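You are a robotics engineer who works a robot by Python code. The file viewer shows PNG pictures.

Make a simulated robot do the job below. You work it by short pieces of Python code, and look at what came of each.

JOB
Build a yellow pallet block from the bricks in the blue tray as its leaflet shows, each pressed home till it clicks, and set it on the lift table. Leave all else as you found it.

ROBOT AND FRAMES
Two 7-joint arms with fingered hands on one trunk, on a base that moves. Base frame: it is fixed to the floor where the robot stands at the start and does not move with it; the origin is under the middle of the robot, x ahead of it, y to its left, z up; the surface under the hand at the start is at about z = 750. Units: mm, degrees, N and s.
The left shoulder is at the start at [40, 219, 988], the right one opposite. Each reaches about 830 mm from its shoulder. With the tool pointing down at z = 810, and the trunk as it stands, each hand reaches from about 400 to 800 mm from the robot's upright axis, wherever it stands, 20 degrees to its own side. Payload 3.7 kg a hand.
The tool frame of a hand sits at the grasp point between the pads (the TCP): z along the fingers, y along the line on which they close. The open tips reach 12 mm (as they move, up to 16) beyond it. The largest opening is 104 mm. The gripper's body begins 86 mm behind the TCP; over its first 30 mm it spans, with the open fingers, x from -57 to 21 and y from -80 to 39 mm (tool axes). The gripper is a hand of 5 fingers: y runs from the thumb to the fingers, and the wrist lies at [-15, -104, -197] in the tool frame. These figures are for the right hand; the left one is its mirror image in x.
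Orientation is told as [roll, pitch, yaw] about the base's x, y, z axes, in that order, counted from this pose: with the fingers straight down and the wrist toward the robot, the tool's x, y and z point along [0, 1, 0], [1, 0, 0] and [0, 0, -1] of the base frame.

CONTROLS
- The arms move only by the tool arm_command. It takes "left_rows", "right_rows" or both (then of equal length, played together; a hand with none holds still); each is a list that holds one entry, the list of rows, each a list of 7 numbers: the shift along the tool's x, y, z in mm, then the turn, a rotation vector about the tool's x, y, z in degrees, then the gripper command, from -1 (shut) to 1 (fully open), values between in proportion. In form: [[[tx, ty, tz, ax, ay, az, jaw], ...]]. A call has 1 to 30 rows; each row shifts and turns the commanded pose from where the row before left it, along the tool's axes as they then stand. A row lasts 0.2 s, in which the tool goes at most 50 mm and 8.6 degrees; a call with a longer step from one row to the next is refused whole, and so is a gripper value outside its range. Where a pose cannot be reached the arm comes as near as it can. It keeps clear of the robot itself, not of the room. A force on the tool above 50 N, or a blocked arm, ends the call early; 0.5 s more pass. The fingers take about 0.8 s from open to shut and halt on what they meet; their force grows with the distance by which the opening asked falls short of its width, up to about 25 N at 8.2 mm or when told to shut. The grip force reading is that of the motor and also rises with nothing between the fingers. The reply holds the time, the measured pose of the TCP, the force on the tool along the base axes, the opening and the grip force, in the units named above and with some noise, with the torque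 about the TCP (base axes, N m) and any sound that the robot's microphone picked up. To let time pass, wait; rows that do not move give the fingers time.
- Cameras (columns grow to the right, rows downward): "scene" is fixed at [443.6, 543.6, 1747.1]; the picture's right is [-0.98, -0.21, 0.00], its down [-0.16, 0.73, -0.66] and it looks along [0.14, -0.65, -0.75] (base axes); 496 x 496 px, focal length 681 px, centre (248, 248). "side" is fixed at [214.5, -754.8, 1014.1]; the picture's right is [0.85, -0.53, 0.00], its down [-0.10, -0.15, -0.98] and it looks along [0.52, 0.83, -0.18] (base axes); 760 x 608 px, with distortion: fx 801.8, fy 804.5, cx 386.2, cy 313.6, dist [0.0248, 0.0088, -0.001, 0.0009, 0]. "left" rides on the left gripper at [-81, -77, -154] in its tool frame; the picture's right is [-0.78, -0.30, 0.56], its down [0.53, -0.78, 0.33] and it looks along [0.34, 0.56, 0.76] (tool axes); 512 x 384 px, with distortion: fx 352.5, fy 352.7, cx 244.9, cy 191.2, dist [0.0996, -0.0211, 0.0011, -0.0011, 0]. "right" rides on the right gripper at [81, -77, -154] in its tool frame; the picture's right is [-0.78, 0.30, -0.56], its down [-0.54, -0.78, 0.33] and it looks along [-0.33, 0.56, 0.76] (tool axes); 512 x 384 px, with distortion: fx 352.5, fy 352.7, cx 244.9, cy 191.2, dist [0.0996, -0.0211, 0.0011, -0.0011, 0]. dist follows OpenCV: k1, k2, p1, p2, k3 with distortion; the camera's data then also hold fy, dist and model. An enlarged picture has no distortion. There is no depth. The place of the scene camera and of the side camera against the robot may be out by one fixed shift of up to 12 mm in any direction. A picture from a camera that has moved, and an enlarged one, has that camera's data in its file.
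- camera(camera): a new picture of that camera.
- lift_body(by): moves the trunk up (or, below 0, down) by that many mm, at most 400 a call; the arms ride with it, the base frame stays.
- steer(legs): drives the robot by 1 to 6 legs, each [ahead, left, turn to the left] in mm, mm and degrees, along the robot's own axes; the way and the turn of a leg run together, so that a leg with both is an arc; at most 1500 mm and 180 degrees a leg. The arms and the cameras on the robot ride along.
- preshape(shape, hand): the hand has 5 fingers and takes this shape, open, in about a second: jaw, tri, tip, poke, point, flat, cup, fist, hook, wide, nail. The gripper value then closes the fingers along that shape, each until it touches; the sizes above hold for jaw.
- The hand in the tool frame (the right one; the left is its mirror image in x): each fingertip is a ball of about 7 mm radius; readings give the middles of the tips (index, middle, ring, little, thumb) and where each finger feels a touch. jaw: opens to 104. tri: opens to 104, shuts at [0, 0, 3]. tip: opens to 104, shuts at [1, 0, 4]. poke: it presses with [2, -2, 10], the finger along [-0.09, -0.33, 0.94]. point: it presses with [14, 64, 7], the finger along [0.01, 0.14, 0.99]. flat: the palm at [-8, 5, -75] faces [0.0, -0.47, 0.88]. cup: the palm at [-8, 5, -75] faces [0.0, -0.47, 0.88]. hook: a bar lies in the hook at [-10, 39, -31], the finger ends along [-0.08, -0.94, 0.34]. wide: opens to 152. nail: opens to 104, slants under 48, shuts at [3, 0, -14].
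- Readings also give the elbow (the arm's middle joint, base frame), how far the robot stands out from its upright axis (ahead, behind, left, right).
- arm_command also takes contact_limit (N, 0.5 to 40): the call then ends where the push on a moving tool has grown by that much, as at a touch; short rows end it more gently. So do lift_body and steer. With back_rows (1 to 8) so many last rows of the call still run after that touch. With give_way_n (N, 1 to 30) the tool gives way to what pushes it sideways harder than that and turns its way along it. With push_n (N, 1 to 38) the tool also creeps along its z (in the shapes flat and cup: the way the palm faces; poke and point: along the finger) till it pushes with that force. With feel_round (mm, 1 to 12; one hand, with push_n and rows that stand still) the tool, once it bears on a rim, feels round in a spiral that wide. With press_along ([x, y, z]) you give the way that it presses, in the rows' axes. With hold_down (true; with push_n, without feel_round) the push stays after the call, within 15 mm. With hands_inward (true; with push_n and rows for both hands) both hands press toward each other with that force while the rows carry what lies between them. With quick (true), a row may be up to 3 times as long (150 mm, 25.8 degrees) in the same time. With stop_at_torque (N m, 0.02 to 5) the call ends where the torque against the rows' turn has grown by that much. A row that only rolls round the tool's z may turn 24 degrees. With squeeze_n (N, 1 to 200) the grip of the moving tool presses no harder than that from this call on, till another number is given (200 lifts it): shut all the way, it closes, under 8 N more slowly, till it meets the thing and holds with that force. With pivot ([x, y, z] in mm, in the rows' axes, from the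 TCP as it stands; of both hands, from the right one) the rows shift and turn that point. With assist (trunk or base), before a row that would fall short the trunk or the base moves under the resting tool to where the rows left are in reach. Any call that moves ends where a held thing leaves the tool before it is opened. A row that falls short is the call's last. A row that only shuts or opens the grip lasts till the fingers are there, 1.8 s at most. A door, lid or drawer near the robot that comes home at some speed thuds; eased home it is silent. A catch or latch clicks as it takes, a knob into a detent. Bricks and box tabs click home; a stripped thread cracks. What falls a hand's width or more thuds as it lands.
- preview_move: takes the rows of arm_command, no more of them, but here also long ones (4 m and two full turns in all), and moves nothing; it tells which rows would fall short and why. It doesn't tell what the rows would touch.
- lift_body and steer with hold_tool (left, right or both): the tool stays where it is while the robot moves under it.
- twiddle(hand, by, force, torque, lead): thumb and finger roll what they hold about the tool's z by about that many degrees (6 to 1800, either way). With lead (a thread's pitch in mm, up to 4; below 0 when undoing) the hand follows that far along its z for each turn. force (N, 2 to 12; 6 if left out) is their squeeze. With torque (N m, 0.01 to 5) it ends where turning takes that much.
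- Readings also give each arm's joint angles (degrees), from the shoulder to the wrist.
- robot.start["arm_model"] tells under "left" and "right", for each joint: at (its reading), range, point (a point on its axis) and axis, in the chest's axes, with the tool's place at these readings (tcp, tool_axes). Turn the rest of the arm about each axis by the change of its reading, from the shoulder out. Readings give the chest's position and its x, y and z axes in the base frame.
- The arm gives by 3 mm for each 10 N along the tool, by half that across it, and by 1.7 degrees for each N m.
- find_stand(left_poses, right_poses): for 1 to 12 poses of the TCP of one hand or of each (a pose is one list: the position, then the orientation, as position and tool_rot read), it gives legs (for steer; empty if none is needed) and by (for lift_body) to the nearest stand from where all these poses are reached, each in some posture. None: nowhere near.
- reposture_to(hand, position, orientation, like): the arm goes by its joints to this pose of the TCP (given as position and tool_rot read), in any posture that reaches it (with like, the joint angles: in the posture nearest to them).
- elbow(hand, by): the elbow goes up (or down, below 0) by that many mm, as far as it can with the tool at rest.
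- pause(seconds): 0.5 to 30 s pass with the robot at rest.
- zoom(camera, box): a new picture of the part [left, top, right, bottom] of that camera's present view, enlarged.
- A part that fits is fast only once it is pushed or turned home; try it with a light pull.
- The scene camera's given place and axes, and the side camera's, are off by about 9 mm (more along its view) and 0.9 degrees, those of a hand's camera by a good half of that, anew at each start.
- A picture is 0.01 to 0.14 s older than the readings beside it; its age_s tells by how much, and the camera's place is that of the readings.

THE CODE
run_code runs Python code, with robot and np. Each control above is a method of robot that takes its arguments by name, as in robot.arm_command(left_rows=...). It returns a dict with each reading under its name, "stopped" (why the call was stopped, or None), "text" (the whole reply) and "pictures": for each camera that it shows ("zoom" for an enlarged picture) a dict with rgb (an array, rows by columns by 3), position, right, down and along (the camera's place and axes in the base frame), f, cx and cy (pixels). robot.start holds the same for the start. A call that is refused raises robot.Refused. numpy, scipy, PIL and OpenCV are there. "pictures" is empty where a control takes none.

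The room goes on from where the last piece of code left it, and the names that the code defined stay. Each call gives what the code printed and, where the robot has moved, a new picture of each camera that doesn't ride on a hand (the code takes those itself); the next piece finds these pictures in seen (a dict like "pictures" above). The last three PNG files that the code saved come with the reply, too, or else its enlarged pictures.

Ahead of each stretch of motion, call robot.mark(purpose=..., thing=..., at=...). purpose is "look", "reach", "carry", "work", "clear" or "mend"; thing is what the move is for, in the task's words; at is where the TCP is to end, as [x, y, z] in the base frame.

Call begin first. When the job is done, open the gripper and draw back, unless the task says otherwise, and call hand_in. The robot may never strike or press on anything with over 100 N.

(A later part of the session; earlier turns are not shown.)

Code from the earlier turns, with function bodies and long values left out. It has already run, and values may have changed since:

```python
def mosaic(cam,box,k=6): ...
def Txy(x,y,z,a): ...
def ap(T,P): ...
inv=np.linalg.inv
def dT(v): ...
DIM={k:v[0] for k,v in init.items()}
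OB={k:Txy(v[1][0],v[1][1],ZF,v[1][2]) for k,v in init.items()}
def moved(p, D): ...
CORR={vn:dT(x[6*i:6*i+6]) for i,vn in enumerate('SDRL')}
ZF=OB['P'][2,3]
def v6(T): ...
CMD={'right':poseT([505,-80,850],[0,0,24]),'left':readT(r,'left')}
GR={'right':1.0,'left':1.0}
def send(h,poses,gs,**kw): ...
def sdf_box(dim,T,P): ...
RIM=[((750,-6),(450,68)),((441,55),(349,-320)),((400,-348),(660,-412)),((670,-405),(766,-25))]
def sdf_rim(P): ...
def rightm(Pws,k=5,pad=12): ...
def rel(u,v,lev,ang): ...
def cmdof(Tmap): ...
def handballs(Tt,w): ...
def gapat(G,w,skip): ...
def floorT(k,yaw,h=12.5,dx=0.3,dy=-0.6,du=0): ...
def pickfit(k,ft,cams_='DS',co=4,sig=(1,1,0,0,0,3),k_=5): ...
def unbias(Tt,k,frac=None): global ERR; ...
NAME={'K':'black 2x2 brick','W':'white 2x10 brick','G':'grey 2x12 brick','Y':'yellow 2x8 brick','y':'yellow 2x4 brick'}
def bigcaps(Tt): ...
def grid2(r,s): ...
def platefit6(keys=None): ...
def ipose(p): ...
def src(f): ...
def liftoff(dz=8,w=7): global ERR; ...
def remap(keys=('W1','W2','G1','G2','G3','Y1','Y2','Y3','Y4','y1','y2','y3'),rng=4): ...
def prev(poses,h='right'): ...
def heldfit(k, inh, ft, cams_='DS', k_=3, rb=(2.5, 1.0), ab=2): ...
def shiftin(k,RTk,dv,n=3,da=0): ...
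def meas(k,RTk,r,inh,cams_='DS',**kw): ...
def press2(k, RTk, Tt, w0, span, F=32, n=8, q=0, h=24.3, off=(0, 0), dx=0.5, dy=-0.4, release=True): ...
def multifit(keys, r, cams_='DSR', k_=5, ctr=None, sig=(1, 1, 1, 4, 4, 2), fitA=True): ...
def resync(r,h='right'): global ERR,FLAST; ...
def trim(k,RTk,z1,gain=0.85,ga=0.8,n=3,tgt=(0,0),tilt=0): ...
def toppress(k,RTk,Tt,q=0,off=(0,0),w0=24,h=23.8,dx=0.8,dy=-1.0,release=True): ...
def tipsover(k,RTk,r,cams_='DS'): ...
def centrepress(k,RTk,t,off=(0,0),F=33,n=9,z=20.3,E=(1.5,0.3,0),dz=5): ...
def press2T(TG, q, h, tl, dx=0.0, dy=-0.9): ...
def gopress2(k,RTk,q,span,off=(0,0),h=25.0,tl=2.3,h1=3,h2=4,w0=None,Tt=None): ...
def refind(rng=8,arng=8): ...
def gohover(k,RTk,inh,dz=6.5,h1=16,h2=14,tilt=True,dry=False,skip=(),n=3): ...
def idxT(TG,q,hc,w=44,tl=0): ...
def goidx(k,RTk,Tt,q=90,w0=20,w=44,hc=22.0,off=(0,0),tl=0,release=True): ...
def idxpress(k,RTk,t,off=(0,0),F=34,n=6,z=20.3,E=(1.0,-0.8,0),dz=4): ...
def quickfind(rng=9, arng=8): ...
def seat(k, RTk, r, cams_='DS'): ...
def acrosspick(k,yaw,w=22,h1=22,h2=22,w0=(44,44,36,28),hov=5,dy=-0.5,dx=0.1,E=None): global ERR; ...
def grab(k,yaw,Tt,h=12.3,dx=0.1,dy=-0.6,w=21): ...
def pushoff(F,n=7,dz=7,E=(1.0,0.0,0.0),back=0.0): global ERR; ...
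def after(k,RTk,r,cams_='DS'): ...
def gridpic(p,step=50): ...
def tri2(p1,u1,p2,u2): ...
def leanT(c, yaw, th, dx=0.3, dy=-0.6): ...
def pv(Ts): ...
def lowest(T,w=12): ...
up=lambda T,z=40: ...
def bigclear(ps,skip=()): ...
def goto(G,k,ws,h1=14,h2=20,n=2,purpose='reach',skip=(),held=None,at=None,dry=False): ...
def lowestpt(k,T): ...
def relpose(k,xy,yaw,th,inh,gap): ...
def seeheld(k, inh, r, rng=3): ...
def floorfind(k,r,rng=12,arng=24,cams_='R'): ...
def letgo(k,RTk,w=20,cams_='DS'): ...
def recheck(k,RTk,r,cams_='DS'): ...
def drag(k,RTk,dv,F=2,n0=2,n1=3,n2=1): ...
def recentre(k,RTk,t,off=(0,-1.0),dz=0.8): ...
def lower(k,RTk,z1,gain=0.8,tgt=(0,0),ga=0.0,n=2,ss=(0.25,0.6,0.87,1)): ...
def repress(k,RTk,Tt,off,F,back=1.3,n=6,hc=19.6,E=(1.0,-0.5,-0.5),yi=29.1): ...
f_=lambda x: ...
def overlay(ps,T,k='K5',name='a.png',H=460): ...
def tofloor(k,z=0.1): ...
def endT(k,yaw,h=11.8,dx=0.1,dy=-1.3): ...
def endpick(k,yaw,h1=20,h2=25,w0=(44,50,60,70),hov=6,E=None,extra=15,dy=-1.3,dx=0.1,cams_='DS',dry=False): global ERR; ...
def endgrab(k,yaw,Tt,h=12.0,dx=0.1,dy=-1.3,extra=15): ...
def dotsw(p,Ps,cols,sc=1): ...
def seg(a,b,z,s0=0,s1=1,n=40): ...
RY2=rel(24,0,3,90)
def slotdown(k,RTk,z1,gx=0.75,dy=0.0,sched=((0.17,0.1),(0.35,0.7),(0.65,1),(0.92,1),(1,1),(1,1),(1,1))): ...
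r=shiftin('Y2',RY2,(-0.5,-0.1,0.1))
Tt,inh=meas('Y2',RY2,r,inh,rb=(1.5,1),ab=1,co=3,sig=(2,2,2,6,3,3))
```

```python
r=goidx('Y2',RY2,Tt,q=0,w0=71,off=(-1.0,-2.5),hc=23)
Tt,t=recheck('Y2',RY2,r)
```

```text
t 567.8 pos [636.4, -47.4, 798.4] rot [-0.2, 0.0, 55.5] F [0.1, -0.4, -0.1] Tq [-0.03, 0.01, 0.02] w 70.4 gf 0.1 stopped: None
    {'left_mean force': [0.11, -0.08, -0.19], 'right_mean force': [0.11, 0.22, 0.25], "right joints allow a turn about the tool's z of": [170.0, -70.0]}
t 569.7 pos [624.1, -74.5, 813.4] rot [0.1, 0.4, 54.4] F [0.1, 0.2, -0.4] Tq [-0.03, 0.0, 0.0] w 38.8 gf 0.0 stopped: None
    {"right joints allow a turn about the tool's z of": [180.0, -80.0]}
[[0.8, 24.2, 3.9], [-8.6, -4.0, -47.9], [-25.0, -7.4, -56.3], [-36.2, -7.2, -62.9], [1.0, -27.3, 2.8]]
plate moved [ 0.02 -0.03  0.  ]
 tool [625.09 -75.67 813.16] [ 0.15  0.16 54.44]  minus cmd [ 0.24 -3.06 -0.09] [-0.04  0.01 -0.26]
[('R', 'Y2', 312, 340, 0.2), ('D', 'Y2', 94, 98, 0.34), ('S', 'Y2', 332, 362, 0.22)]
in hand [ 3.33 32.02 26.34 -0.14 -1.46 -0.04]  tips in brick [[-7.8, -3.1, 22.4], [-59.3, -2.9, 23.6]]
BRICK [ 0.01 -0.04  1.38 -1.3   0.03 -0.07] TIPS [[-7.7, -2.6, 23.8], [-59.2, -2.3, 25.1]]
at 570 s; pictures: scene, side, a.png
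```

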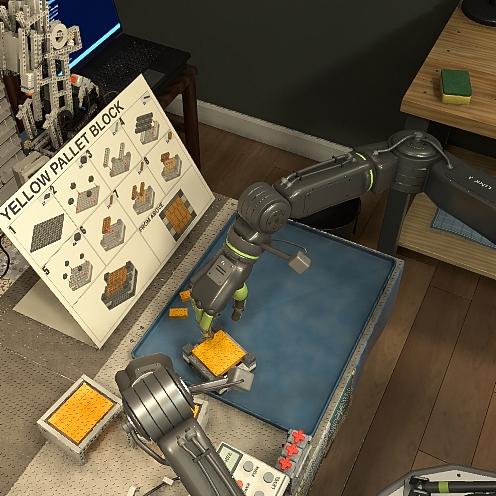

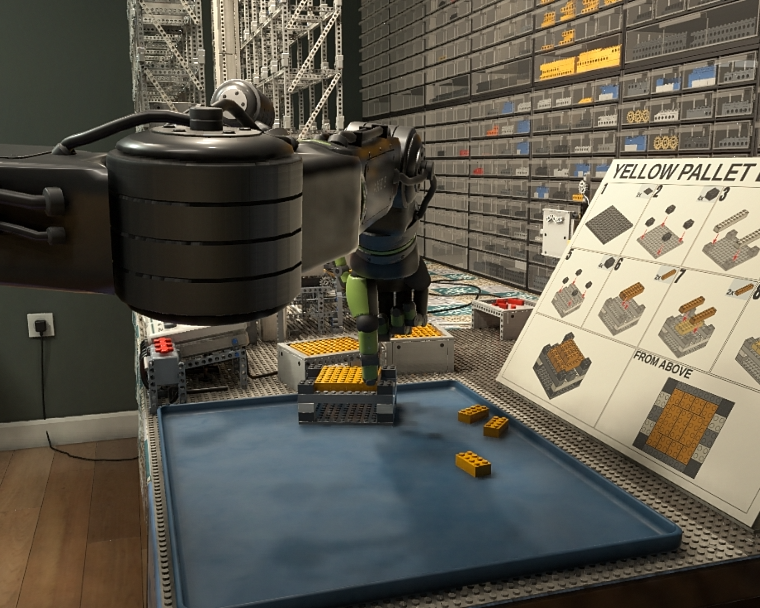

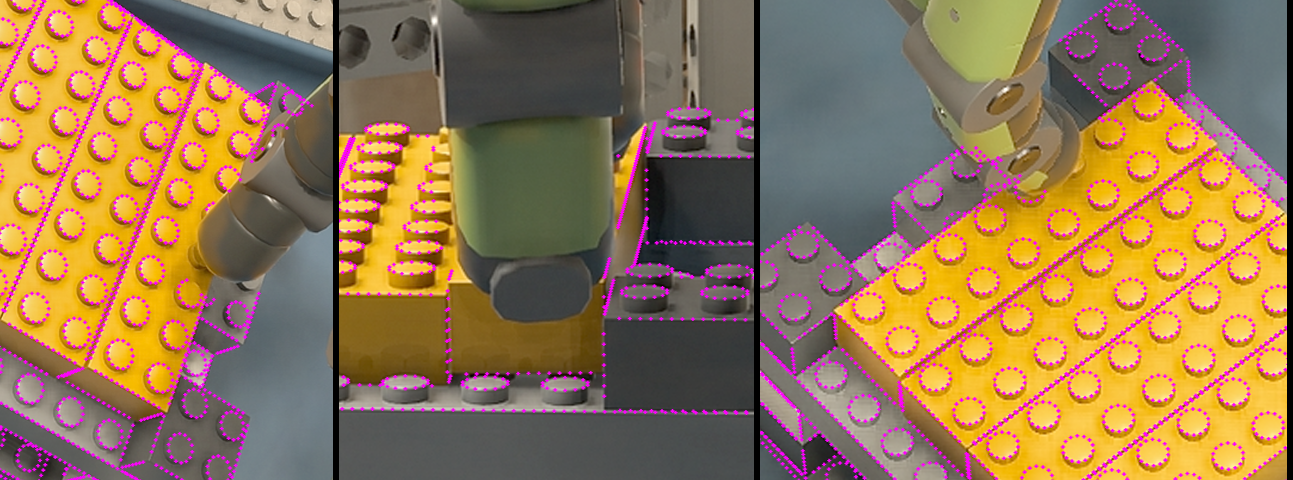

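```python
r=repress('Y2',RY2,Tt,(-2.0,-2.3),37,back=3.0,n=7,hc=21.3)
Tt=after('Y2',RY2,r)
```

```text
t 570.7 pos [624.2, -73.5, 811.0] rot [0.1, 0.4, 54.4] F [0.2, 0.3, -0.3] Tq [0.01, 0.01, -0.03] w 44.0 gf 0.0 stopped: None
    {"right joints allow a turn about the tool's z of": [180.0, -80.0]}
t 572.6 pos [624.7, -71.6, 805.3] rot [-0.4, -3.2, 54.1] F [-0.5, -3.3, 35.1] Tq [0.93, -0.51, -0.03] w 42.5 gf 0.1 stopped: None
    {'left_mean force': [0.01, 0.08, 0.01], 'right_mean force': [-0.99, -1.58, 32.87], 'right_touch': [[2.5, 28.9, 12.2], None, None, None, None], "right joints allow a turn about the tool's z of": [180.0, -80.0], 'heard': 'click'}
[[0.6, 26.8, 4.1], [-8.6, -4.4, -47.2], [-24.3, -6.3, -54.8], [-37.3, -8.0, -60.7], [0.3, -29.5, 3.4]]
t 573.7 pos [622.4, -75.7, 811.6] rot [0.0, 0.3, 54.4] F [0.1, 0.1, 0.3] Tq [-0.04, -0.02, 0.02] w 45.3 gf 0.1 stopped: None
    {"right joints allow a turn about the tool's z of": [180.0, -80.0]}
[(2792, 2.7, [2.0, 1.0]), (2514, 1.4, [3.0, 1.0]), (2071, 4.1, [2.0, 1.0])]
[('R', 'A', 3095, 3382, 0.34), ('D', 'A', 3385, 3596, 0.42), ('S', 'A', 2794, 3563, 0.33)]
plate moved [ 0.47  0.02 -0.36]
 tool [622.96 -75.67 811.62] [ 0.16  0.13 54.48]  minus cmd [0.56 0.03 0.02] [-0.03 -0.01 -0.23]
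[(432, (0, 0, 0)), (336, (0.7, 0, 1.2)), (327, (0.7, 0, -1.2)), (299, (0.7, -5, 0)), (236, (1.45, 0, 0)), (209, (0.7, 5, 0))]
[('R', 'Y2', 284, 314, 0.29), ('D', 'Y2', 149, 158, 0.31), ('S', 'Y2', 309, 349, 0.4)]
PLATE [623.97 -33.34 -33.08] SEAT [ 0.01 -0.04 -0.06  0.06 -0.04 -0.07]
Y2 flush
at 574 s; pictures: scene, side, a.png
```

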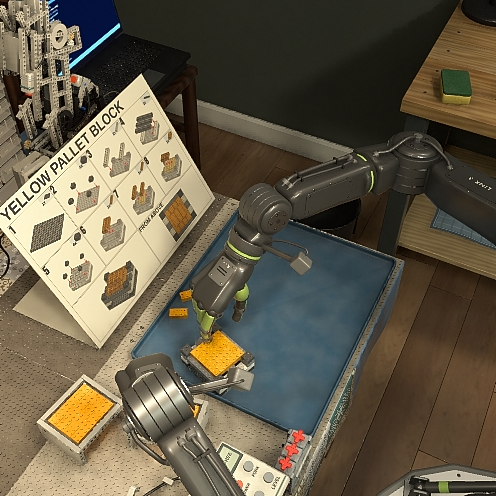

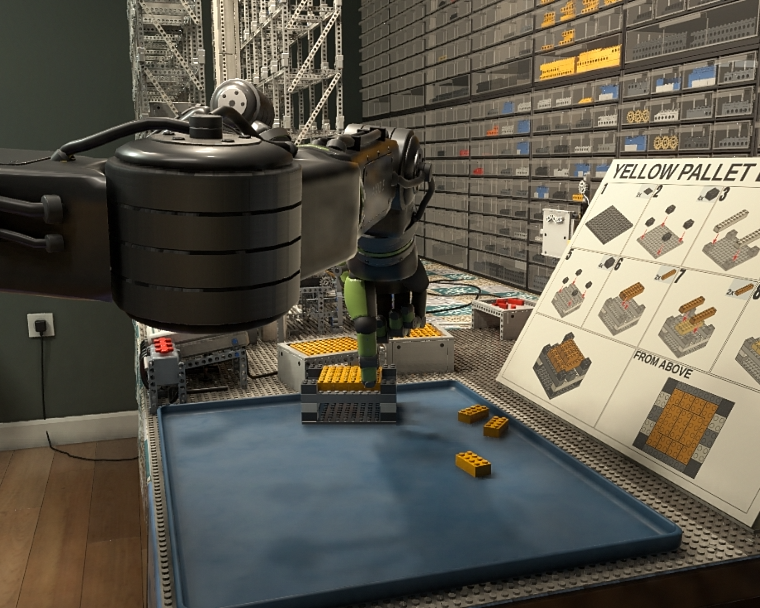

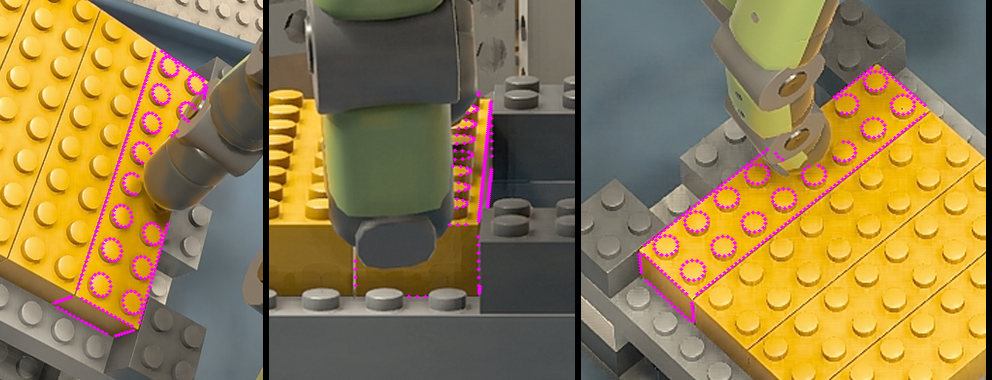

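```python
sh=remap(('y1','y2','y3'),rng=3)
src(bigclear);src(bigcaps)
for k,a in (('y1',-76),('y1',104),('y2',-58),('y2',122)):
    G=floorT(k,a,h=12.4,dx=0.1,dy=-0.5)
    print(k,a,gapat(G,23,[k]),bigclear([cmdof(G)]),pv([Txy(0,0,45,0)@G,G])[:260])
```

```text
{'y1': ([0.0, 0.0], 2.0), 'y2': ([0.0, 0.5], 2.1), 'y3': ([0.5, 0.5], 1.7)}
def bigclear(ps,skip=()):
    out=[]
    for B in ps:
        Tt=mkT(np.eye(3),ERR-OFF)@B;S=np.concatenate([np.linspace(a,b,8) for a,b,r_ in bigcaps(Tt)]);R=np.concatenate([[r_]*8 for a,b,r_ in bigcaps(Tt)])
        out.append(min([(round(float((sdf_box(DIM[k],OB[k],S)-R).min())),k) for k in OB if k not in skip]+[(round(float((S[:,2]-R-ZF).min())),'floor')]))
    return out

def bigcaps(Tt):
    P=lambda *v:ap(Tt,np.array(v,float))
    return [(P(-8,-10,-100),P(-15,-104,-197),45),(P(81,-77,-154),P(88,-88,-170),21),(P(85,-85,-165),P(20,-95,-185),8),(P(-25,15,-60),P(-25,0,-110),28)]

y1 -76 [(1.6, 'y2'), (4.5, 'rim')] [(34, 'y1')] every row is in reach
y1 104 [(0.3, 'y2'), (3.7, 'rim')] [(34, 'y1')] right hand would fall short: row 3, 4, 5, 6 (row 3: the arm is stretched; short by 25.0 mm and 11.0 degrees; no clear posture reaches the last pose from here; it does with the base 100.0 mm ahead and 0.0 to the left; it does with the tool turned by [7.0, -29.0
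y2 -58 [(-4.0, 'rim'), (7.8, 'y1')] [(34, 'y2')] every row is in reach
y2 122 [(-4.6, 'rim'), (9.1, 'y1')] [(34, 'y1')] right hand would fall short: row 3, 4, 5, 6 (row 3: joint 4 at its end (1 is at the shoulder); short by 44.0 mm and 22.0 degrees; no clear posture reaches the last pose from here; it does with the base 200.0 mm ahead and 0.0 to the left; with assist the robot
at 574 s; pictures: scene, side, 3004_zoom.png, 3005_zoom.png, 3006_zoom.png
```

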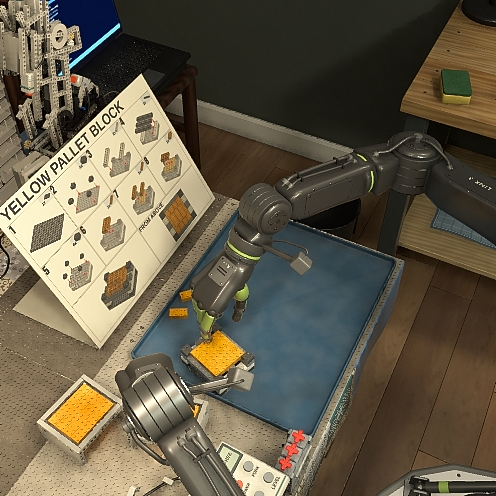

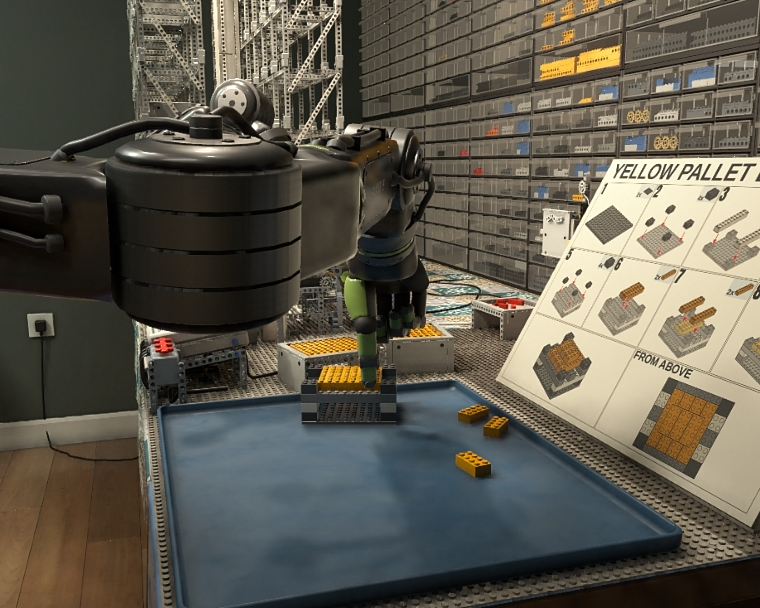

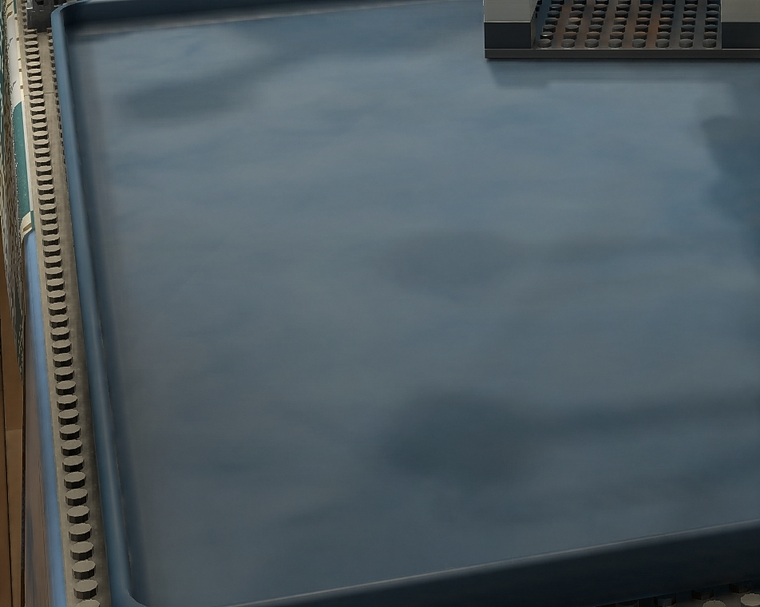

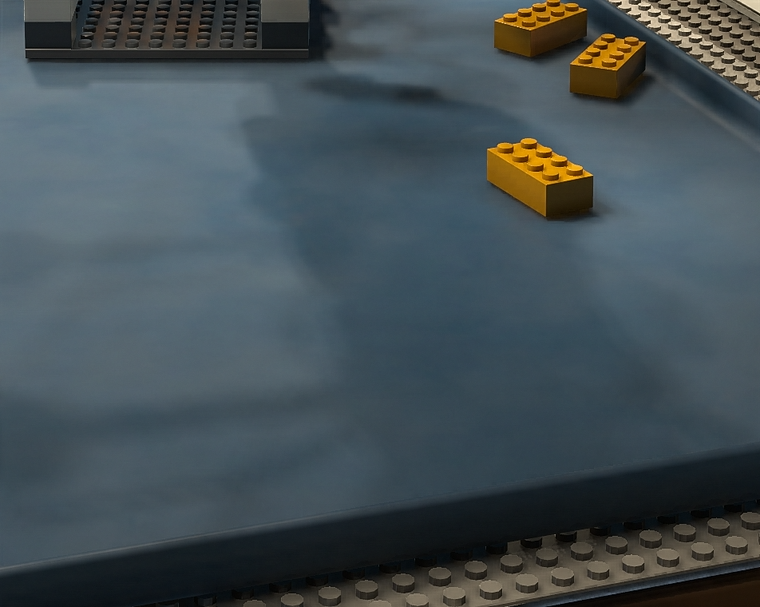

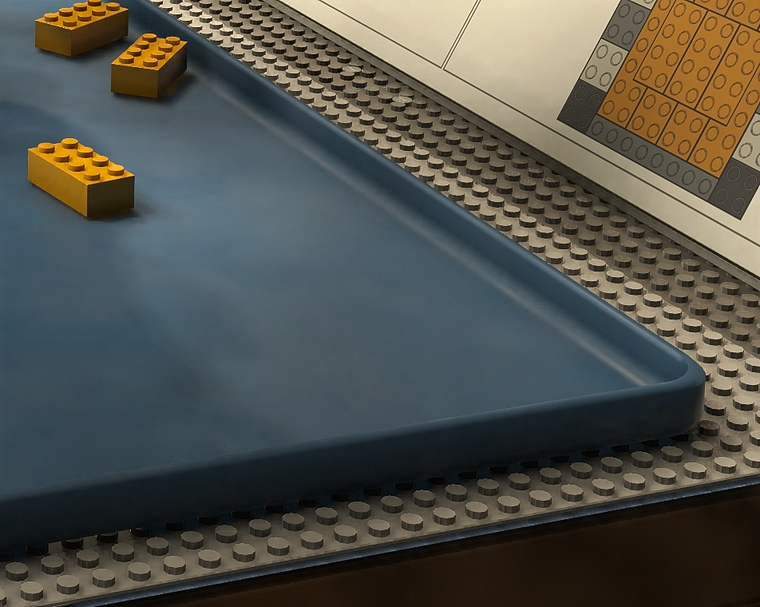

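```python
for k in ('y1','y2'): OB[k]=OB[k]@Txy(0,0,0,180)
OB['y2'][:2,3]+=[0,0.3]
for dx in (4,6,7.5):
    for w,dy in ((23,-0.5),(21,-0.5),(21,0.7),(19,-0.5)):
        G=floorT('y2',-58,h=12.6,dx=dx,dy=dy);S,R=handballs(G,w);d=sdf_box(DIM['y2'],OB['y2'],S)-R;ty=ap(inv(G),S)[:,1]
        print(dx,w,dy,'thumb',d[ty<-5].min().round(1),'index',d[ty>5].min().round(1),gapat(G,w,['y2']))
Ry2=rel(16,0,4,-90);Ry1=rel(-16,0,4,-90);Ry3=rel(0,0,4,90)
G=floorT('y2',-58,h=12.6,dx=6.5,dy=0)
ERR=np.array([1.5,-1.0,0.]);ps=goto(Txy(0,0,9,0)@G,'y2',[44,44,36,28,22],h1=22,h2=42,dry=True)
```

```text
4 23 -0.5 thumb 2.9 index 4.1 [(-3.3, 'rim'), (11.1, 'y1')]
4 21 -0.5 thumb 1.9 index 3.1 [(-2.6, 'rim'), (11.6, 'y1')]
4 21 0.7 thumb 3.1 index 1.9 [(-1.7, 'rim'), (11.0, 'y1')]
4 19 -0.5 thumb 0.9 index 2.1 [(-1.9, 'rim'), (11.9, 'y1')]
6 23 -0.5 thumb 2.9 index 4.1 [(-2.0, 'rim'), (12.8, 'y1')]
6 21 -0.5 thumb 1.9 index 3.1 [(-1.2, 'rim'), (13.3, 'y1')]
6 21 0.7 thumb 3.1 index 1.9 [(-0.4, 'rim'), (12.7, 'y1')]
6 19 -0.5 thumb 0.9 index 2.1 [(-0.5, 'rim'), (13.8, 'y1')]
7.5 23 -0.5 thumb 2.9 index 4.1 [(-0.9, 'rim'), (14.1, 'y1')]
7.5 21 -0.5 thumb 1.9 index 3.1 [(-0.2, 'rim'), (14.6, 'y1')]
7.5 21 0.7 thumb 3.1 index 1.9 [(0.7, 'rim'), (14.0, 'y1')]
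7.5 19 -0.5 thumb 0.9 index 2.1 [(0.5, 'rim'), (15.1, 'y1')]
19 [  0.     0.   -57.58] [(4.4, 'Y2'), (10.4, 'Y2'), (13.3, 'Y2'), (16.0, 'Y2'), (17.5, 'K7'), (18.9, 'K7'), (23.5, 'K7'), (27.0, 'K7'), (27.7, 'K7'), (28.9, 'K7'), (31.8, 'K7'), (36.3, 'K7'), (39.3, 'y2'), (35.4, 'y2'), (30.9, 'y2'), (26.1, 'y2'), (20.8, 'rim'), (14.5, 'rim'), (2.0, 'rim')] (44, 'y2')
every row is in reach
at 574 s; pictures: scene, side
```

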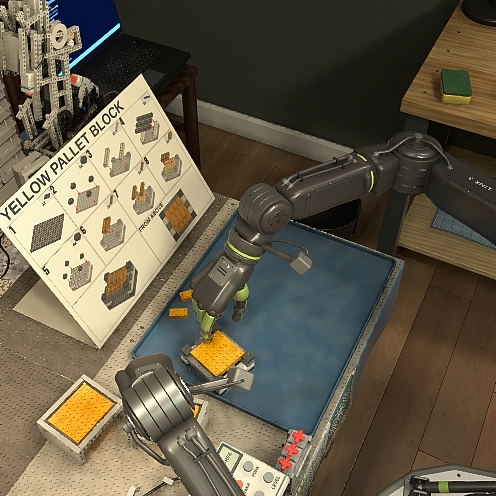

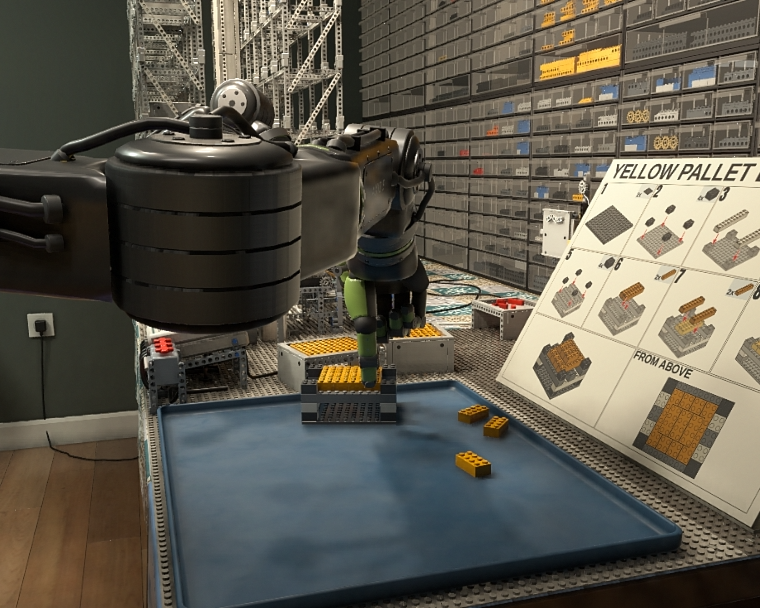

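```python
G=floorT('y2',-58,h=12.6,dx=8,dy=0.3)
r=goto(Txy(0,0,11,0)@G,'y2',[44,44,36,28,22],h1=22,h2=38,at=G)
Tt=pickfit('y2',r['right_fingertips'],k_=4,co=5);Tt=unbias(Tt,'y2')
print(r['right_elbow'])
```

```text
19 [  0.     0.   -57.58] [(4.3, 'Y2'), (10.3, 'Y2'), (13.2, 'Y2'), (15.6, 'Y2'), (17.1, 'K7'), (18.4, 'K7'), (22.6, 'K7'), (26.6, 'K7'), (27.5, 'K7'), (28.5, 'K7'), (31.5, 'K7'), (35.9, 'K7'), (38.6, 'y2'), (34.6, 'y2'), (30.5, 'y2'), (25.7, 'y2'), (21.4, 'rim'), (15.6, 'rim'), (4.2, 'rim')] (47, 'y2')
every row is in reach
t 578.1 pos [701.0, -167.2, 780.3] rot [0.0, -0.1, -57.7] F [-0.4, 0.5, -0.2] Tq [-0.02, -0.01, 0.0] w 22.4 gf 0.1 stopped: None
    {'left_mean force': [0.11, -0.17, 0.28], 'right_mean force': [-0.01, -0.29, -0.12], "right joints allow a turn about the tool's z of": [40.0, -140.0]}
[[-0.4, 17.6, 3.6], [-8.9, -3.5, -47.0], [-24.3, -6.3, -54.8], [-36.1, -9.0, -62.2], [-0.3, -19.0, 3.4]]
[('R', 'y2', 239, 251, 0.23), ('D', 'y2', 181, 189, 0.24), ('S', 'y2', 142, 152, 0.25)]
y2 moved [-0.11  0.03  0.    0.    0.    0.24]
 tool [ 703.12 -166.71  779.19] [  0.     0.06 -57.69]  minus cmd [-0.2   1.45  2.2 ] [ 0.    0.06 -0.11]
tips in brick [[8.7, 14.2, 22.2], [8.4, -22.4, 22.4]] TCP over floor 25.8
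[404.0, -270.8, 986.0]
at 578 s; pictures: scene, side, a.png
```

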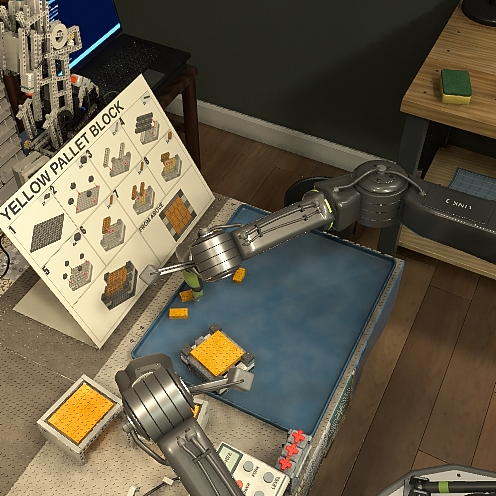

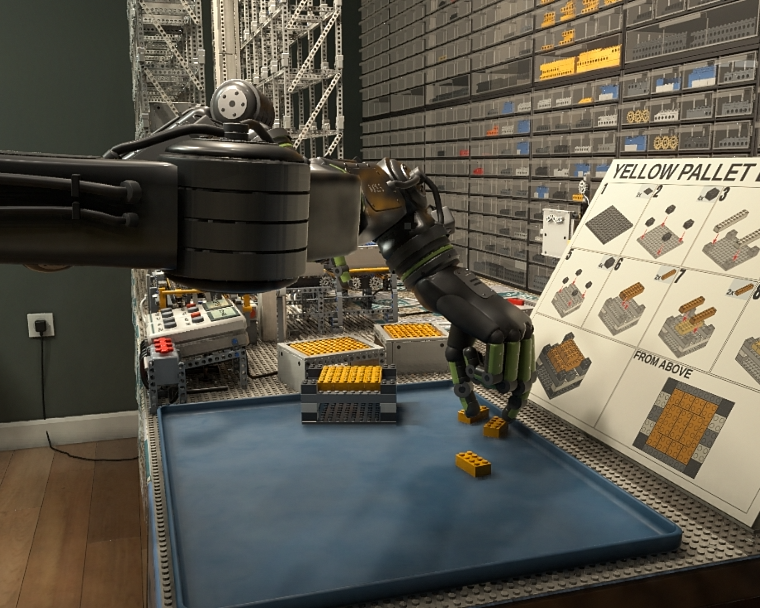

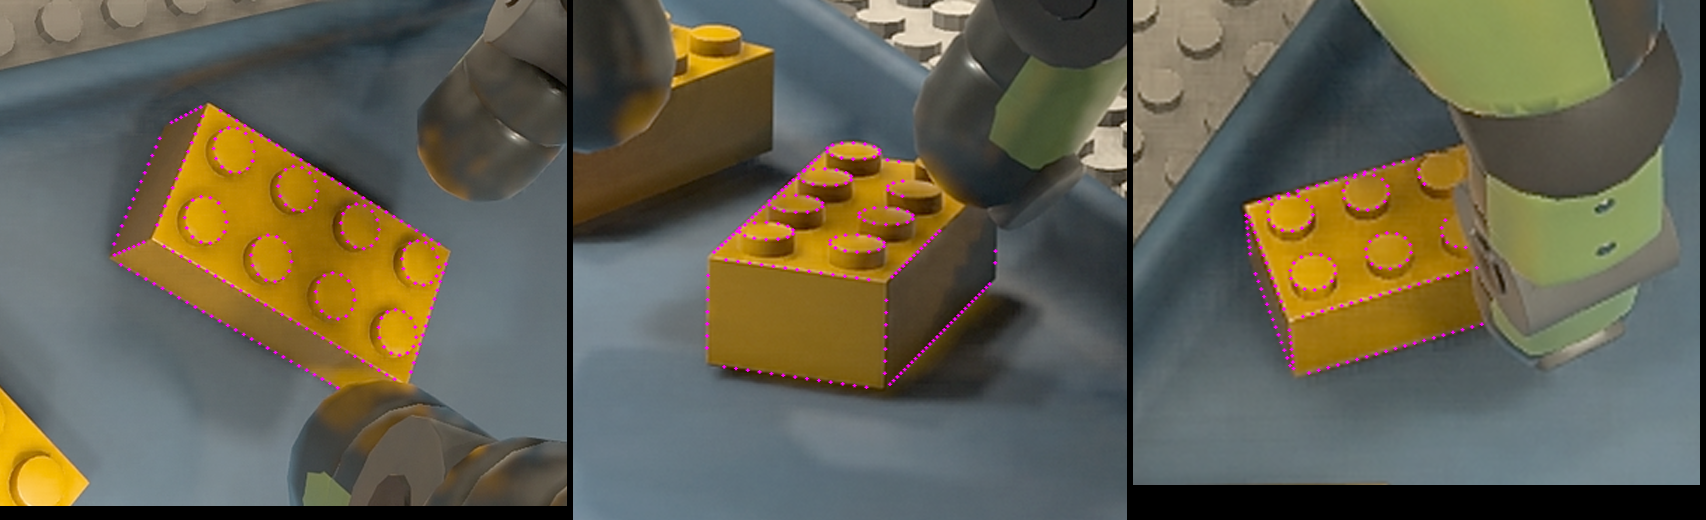

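```python
G=floorT('y2',-58,h=12.6,dx=8,dy=0.3)
S,R=handballs(G,21);i=np.argsort(sdf_rim(S)-R)[:3];print(S[i]-[0,0,ZF],(sdf_rim(S)-R)[i])
L3=seg(*RIM[3],ZF+10,0.5,0.75)
pr=rightm(L3[8:34],3,30);pD=moved(mosaic('side',[470,400,570,470],6),CORR['D'])
dotsw(pr,[L3,S[i]],['red','lime'],1.5).save('a.png');dotsw(pD,[L3,S[i]],['red','lime'],1.5).save('b.png')
```

```text
[[ 722.65 -189.29    7.2 ]
 [ 715.49 -185.54   12.68]
 [ 721.24 -187.1     4.3 ]] [0.53 2.39 2.44]
at 578 s; pictures: a.png, b.png
```

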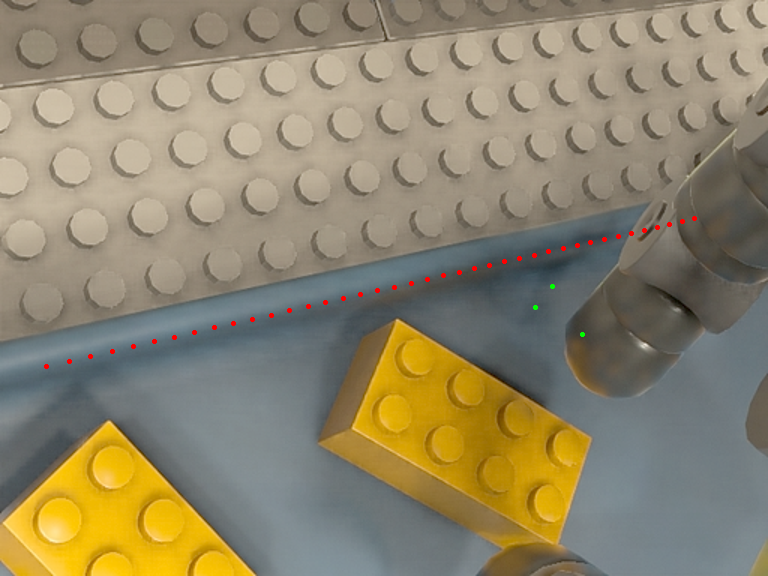

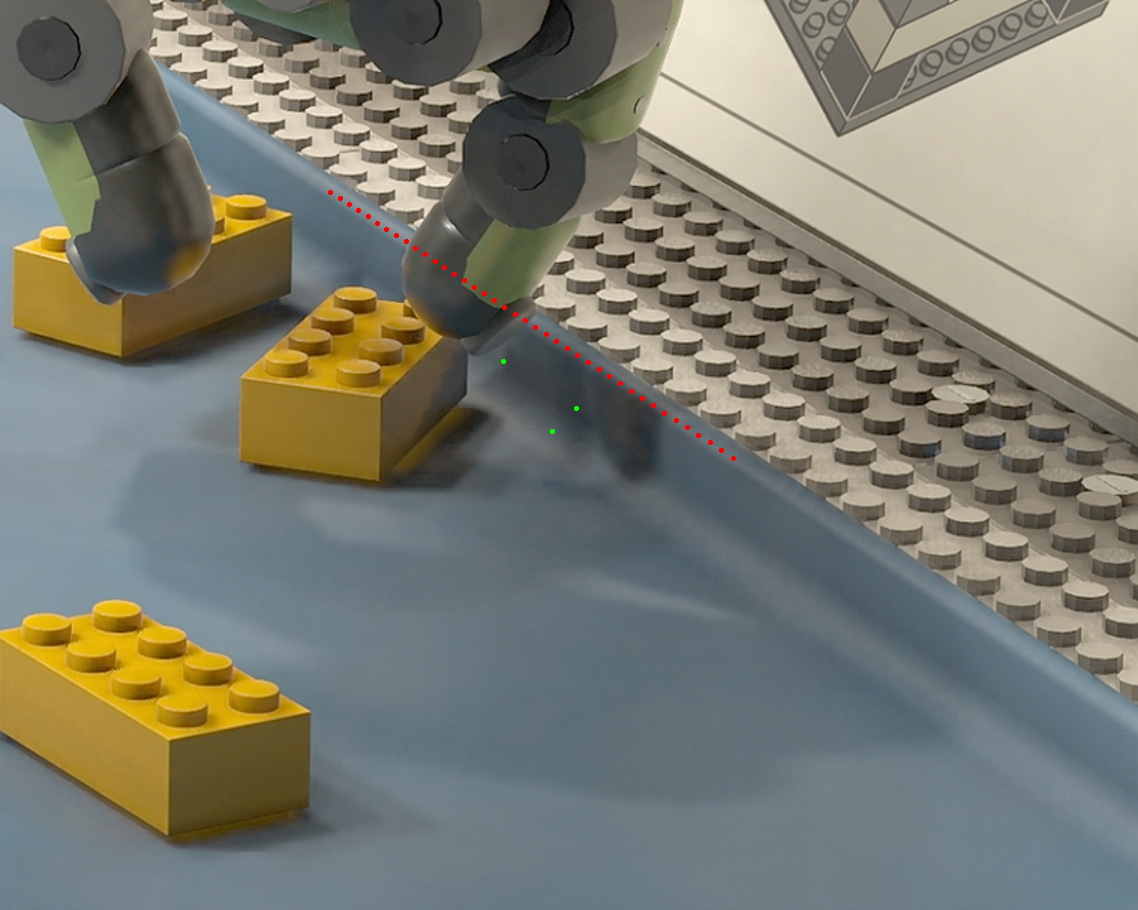

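```python
r,Tt,inh=grab('y2',-58,Tt,h=13.1,dx=7.5,dy=0.2,w=22)
WH=10;ERR=np.array([0.8,0.3,-0.5])
ps=gohover('y2',Ry2,inh,dz=6.5,h1=62,h2=22,tilt=False,dry=True)
```

```text
t 580.1 pos [704.4, -170.1, 766.4] rot [-0.1, -0.2, -57.2] F [-0.7, 0.5, 1.4] Tq [0.03, 0.0, -0.03] w 13.1 gf 2.6 stopped: None
    {'left_mean force': [-0.07, -0.01, 0.32], 'right_mean force': [0.11, 0.02, 0.92], 'right_touch': [[1.1, 7.4, 6.1], None, None, None, [0.2, -9.0, 3.1]], "right joints allow a turn about the tool's z of": [40.0, -130.0]}
[[0.6, 11.7, 3.9], [-7.8, -3.7, -50.1], [-25.6, -7.2, -59.8], [-36.3, -7.6, -64.5], [0.6, -15.9, 3.2]]
[('R', 'y2', 196, 207, 0.21)]
in hand [ 6.86 -0.67 12.1  -0.57  0.57 86.94]  tips in brick [[6.9, 12.1, 8.0], [5.4, -15.4, 9.1]]
10 [  0.     0.   -36.13] [(1.1, 'rim'), (1.5, 'rim'), (13.3, 'rim'), (30.4, 'y1'), (33.8, 'K7'), (22.8, 'K7'), (22.2, 'Y2'), (16.8, 'Y4'), (11.1, 'Y4'), (4.3, 'Y1')]
every row is in reach
at 580 s; pictures: scene, side, a.png
```

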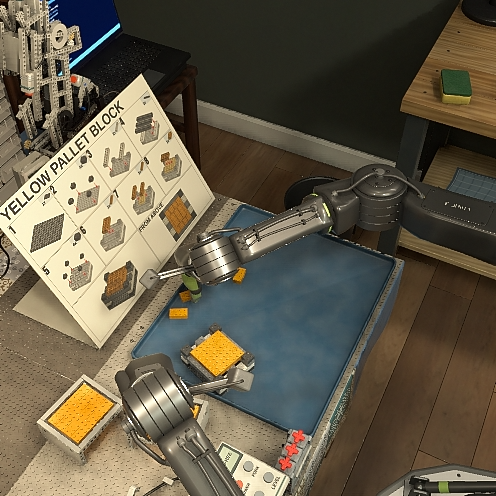

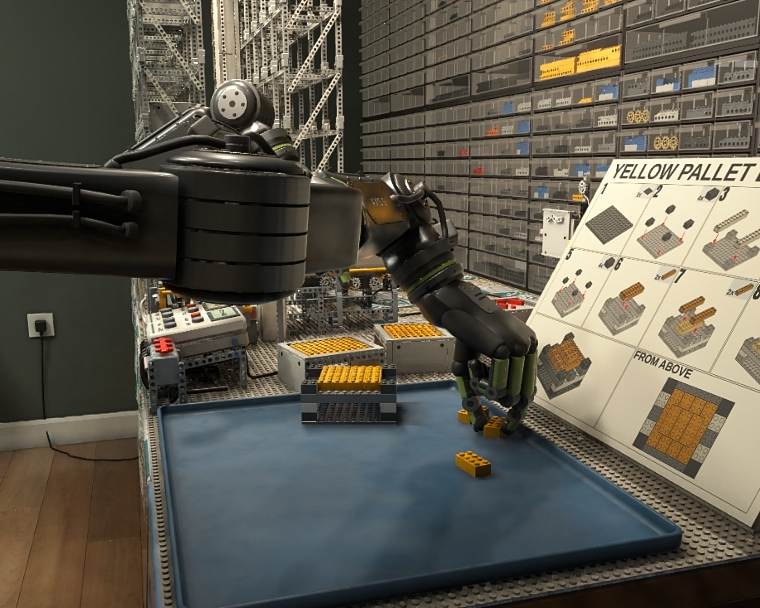

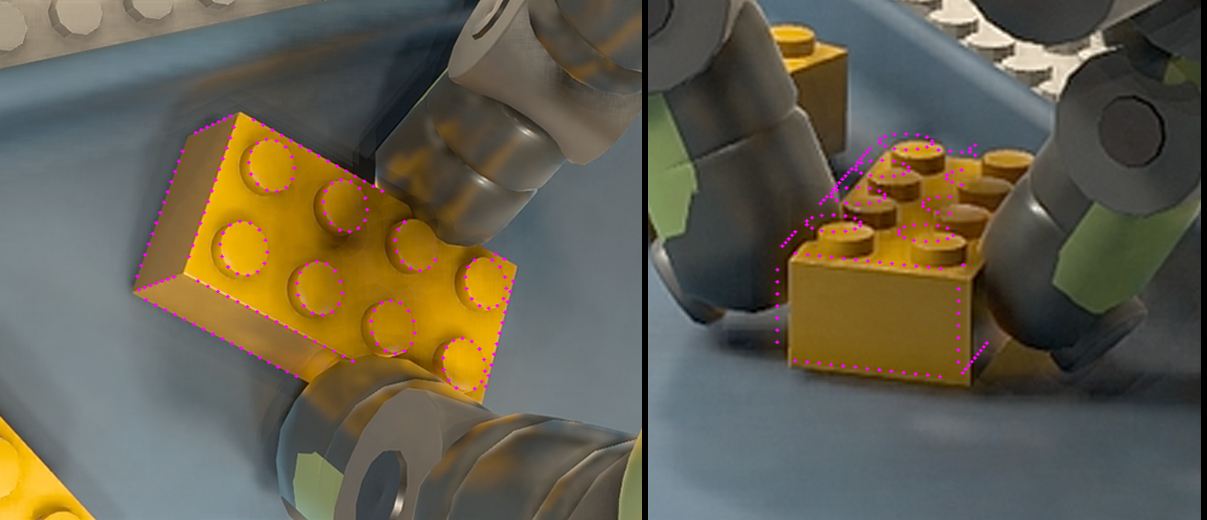

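```python
r=gohover('y2',Ry2,inh,dz=7,h1=58,h2=22,tilt=False)
Tt,inh=meas('y2',Ry2,r,inh,cams_='D',rb=(2.5,1.5),ab=5,co=4.5,sig=(2,2,2,8,8,6))
```

```text
10 [  0.     0.   -36.13] [(1.1, 'rim'), (1.5, 'rim'), (12.4, 'rim'), (28.5, 'y1'), (31.7, 'K7'), (21.4, 'K7'), (21.3, 'K7'), (16.7, 'Y4'), (11.6, 'Y1'), (4.8, 'Y1')]
every row is in reach
t 582.8 pos [632.0, -47.1, 816.8] rot [-0.2, -0.1, -36.5] F [-0.1, -0.5, 0.1] Tq [0.0, -0.04, -0.01] w 10.0 gf 2.5 stopped: None
    {'left_mean force': [-0.19, -0.07, -0.03], 'right_mean force': [-0.14, 0.07, -0.15], 'right_touch': [[1.4, 7.8, 4.8], None, None, None, [0.8, -8.2, 4.0]], "right joints allow a turn about the tool's z of": [80.0, -160.0]}
[[-0.3, 12.7, 5.4], [-7.4, -3.4, -52.9], [-25.2, -6.3, -60.5], [-36.0, -6.2, -65.9], [2.5, -14.2, 3.3]]
plate moved [ 0.01 -0.01  0.01]
 tool [634.02 -45.92 816.48] [ -0.05  -0.21 -36.48]  minus cmd [1.21 2.05 1.86] [-0.05 -0.21 -0.35]
[('R', 'y2', 190, 201, 0.24), ('D', 'y2', 156, 166, 0.31)]
in hand [ 7.39  0.51 13.18  0.1  -0.31 92.99]  tips in brick [[7.1, 12.5, 7.8], [5.7, -14.5, 9.8]]
OFFSET [-2.19  0.66  8.32 -0.05 -0.22 -6.4 ]
at 583 s; pictures: scene, side, a.png
```

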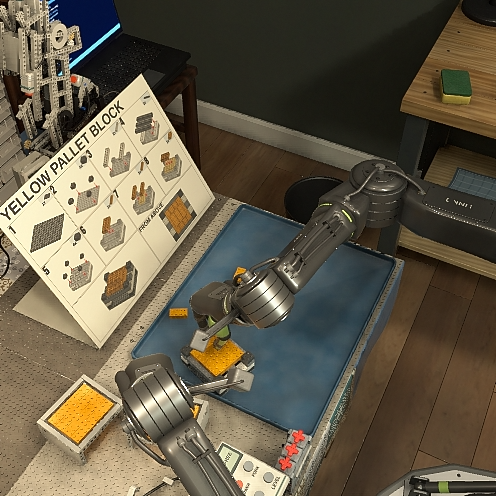

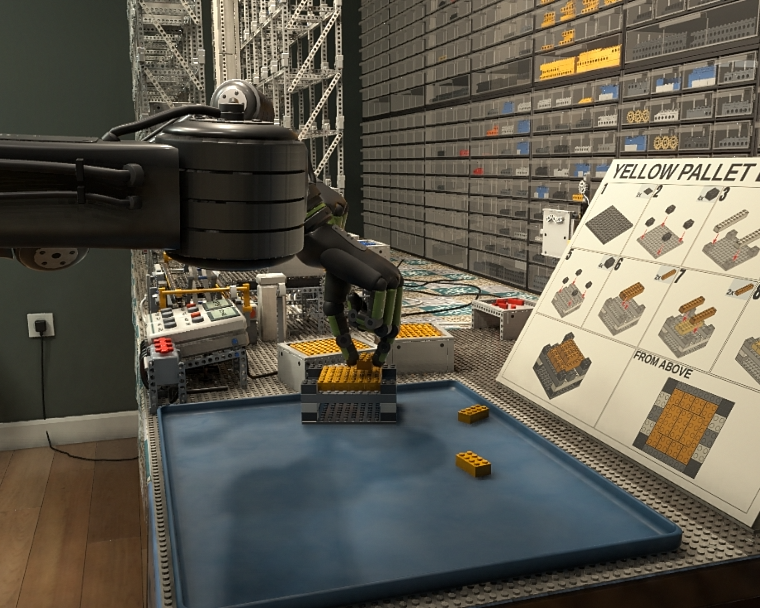

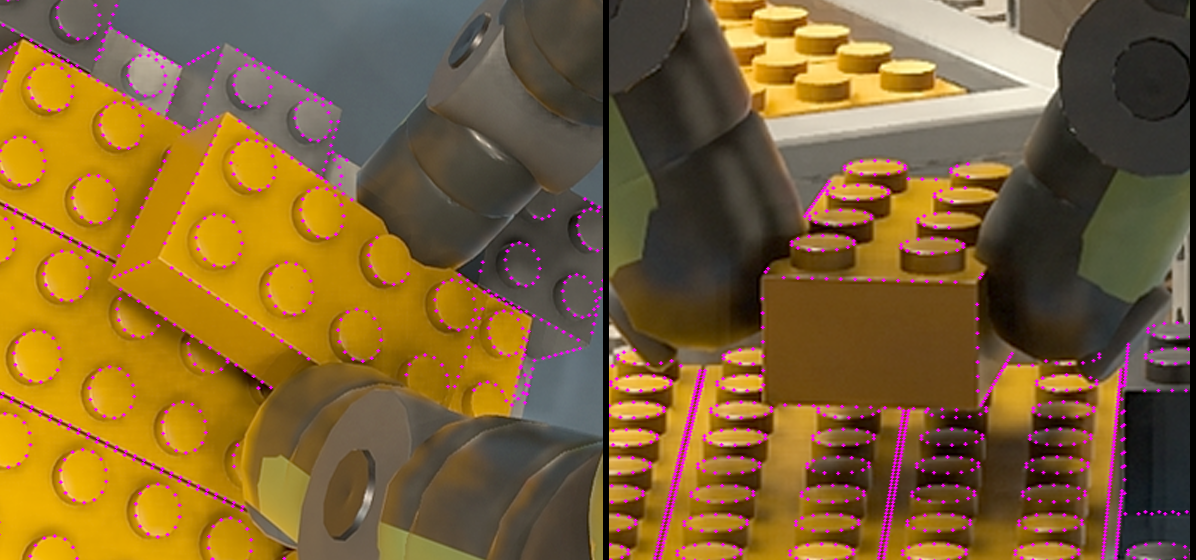

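```python
r=lower('y2',Ry2,2.7,gain=0.7,ga=0.85)
Tt,inh=meas('y2',Ry2,r,inh,cams_='D',rb=(1.5,1),ab=4,co=3.5,sig=(2,2,2,6,6,5))
```

```text
t 584.1 pos [632.4, -48.4, 811.4] rot [-0.2, 0.0, -30.8] F [-0.2, 0.3, 0.6] Tq [-0.02, -0.01, 0.01] w 9.2 gf 3.3 stopped: None
    {'left_mean force': [0.11, -0.05, -0.39], 'right_mean force': [0.12, 0.13, 0.31], 'right_touch': [[0.2, 8.0, 5.1], None, None, None, [0.6, -7.9, 4.0]], "right joints allow a turn about the tool's z of": [90.0, -160.0]}
plate moved [ 0.02  0.03 -0.01]
 tool [633.45 -47.88 809.77] [ -0.21  -0.14 -30.73]  minus cmd [1.31 1.56 0.78] [-0.21 -0.14 -0.04]
[('R', 'y2', 185, 201, 0.28), ('D', 'y2', 149, 154, 0.31)]
in hand [ 6.93  0.1  13.1  -0.    0.3  90.06]  tips in brick [[7.2, 12.6, 7.7], [5.7, -14.8, 10.6]]
OFFSET [ 0.23  0.09  1.68  0.33 -0.05  2.3 ]
at 584 s; pictures: scene, side, a.png
```

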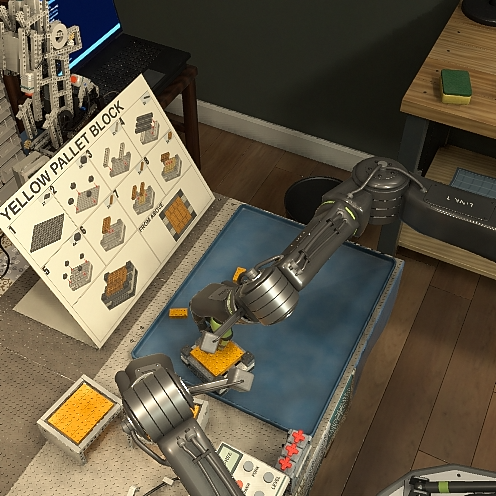

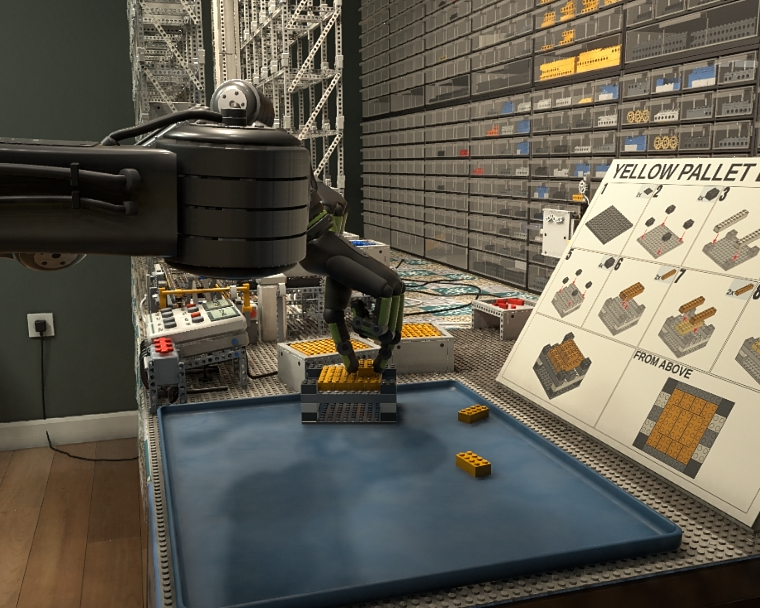

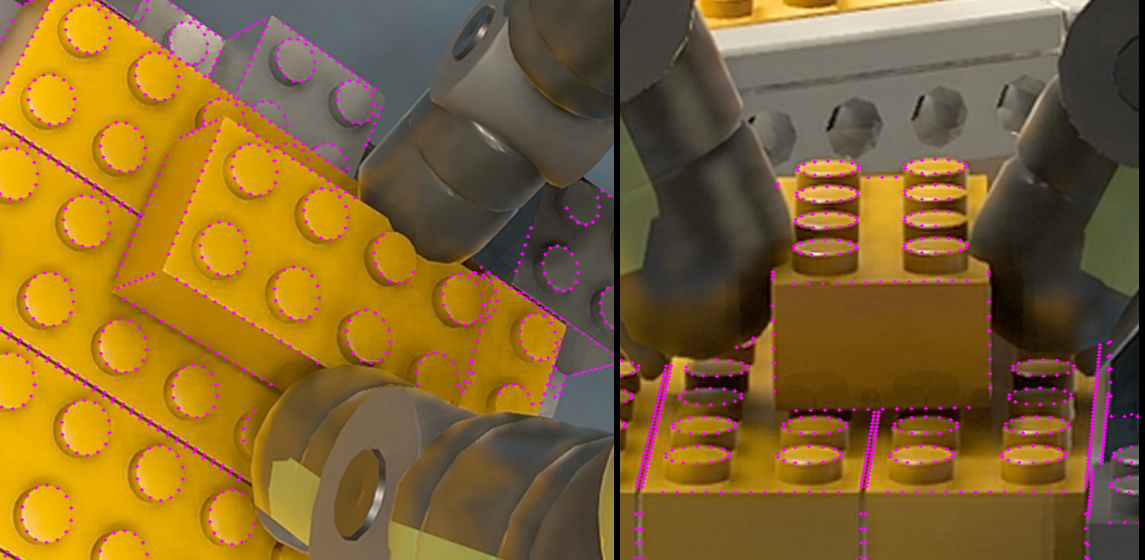

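```python
r=trim('y2',Ry2,1.45,gain=0.4,ga=0.85)
Tt,inh=meas('y2',Ry2,r,inh,cams_='D',rb=(1.5,1),ab=4,co=3,sig=(2,2,2,6,6,5))
```

```text
t 585.0 pos [632.2, -48.5, 811.3] rot [-0.4, 0.0, -32.8] F [1.2, 0.9, -0.1] Tq [0.02, -0.01, 0.0] w 9.2 gf 3.0 stopped: None
    {'left_mean force': [-0.23, -0.26, -0.12], 'right_mean force': [-0.04, -0.11, -0.12], 'right_touch': [[-0.5, 8.3, 4.9], None, None, None, [0.9, -8.2, 3.9]], "right joints allow a turn about the tool's z of": [80.0, -160.0]}
plate moved [-0.03  0.25 -0.04]
 tool [633.44 -47.67 809.65] [ -0.23  -0.1  -32.81]  minus cmd [1.47 1.54 0.89] [-0.23 -0.11 -0.17]
[('R', 'y2', 191, 201, 0.27), ('D', 'y2', 160, 165, 0.4)]
in hand [ 6.94  0.11 13.1  -0.06  0.6  90.  ]  tips in brick [[7.2, 12.6, 7.7], [7.4, -14.2, 10.1]]
OFFSET [0.29 0.26 1.57 0.5  0.05 0.32]
at 585 s; pictures: scene, side, a.png
```

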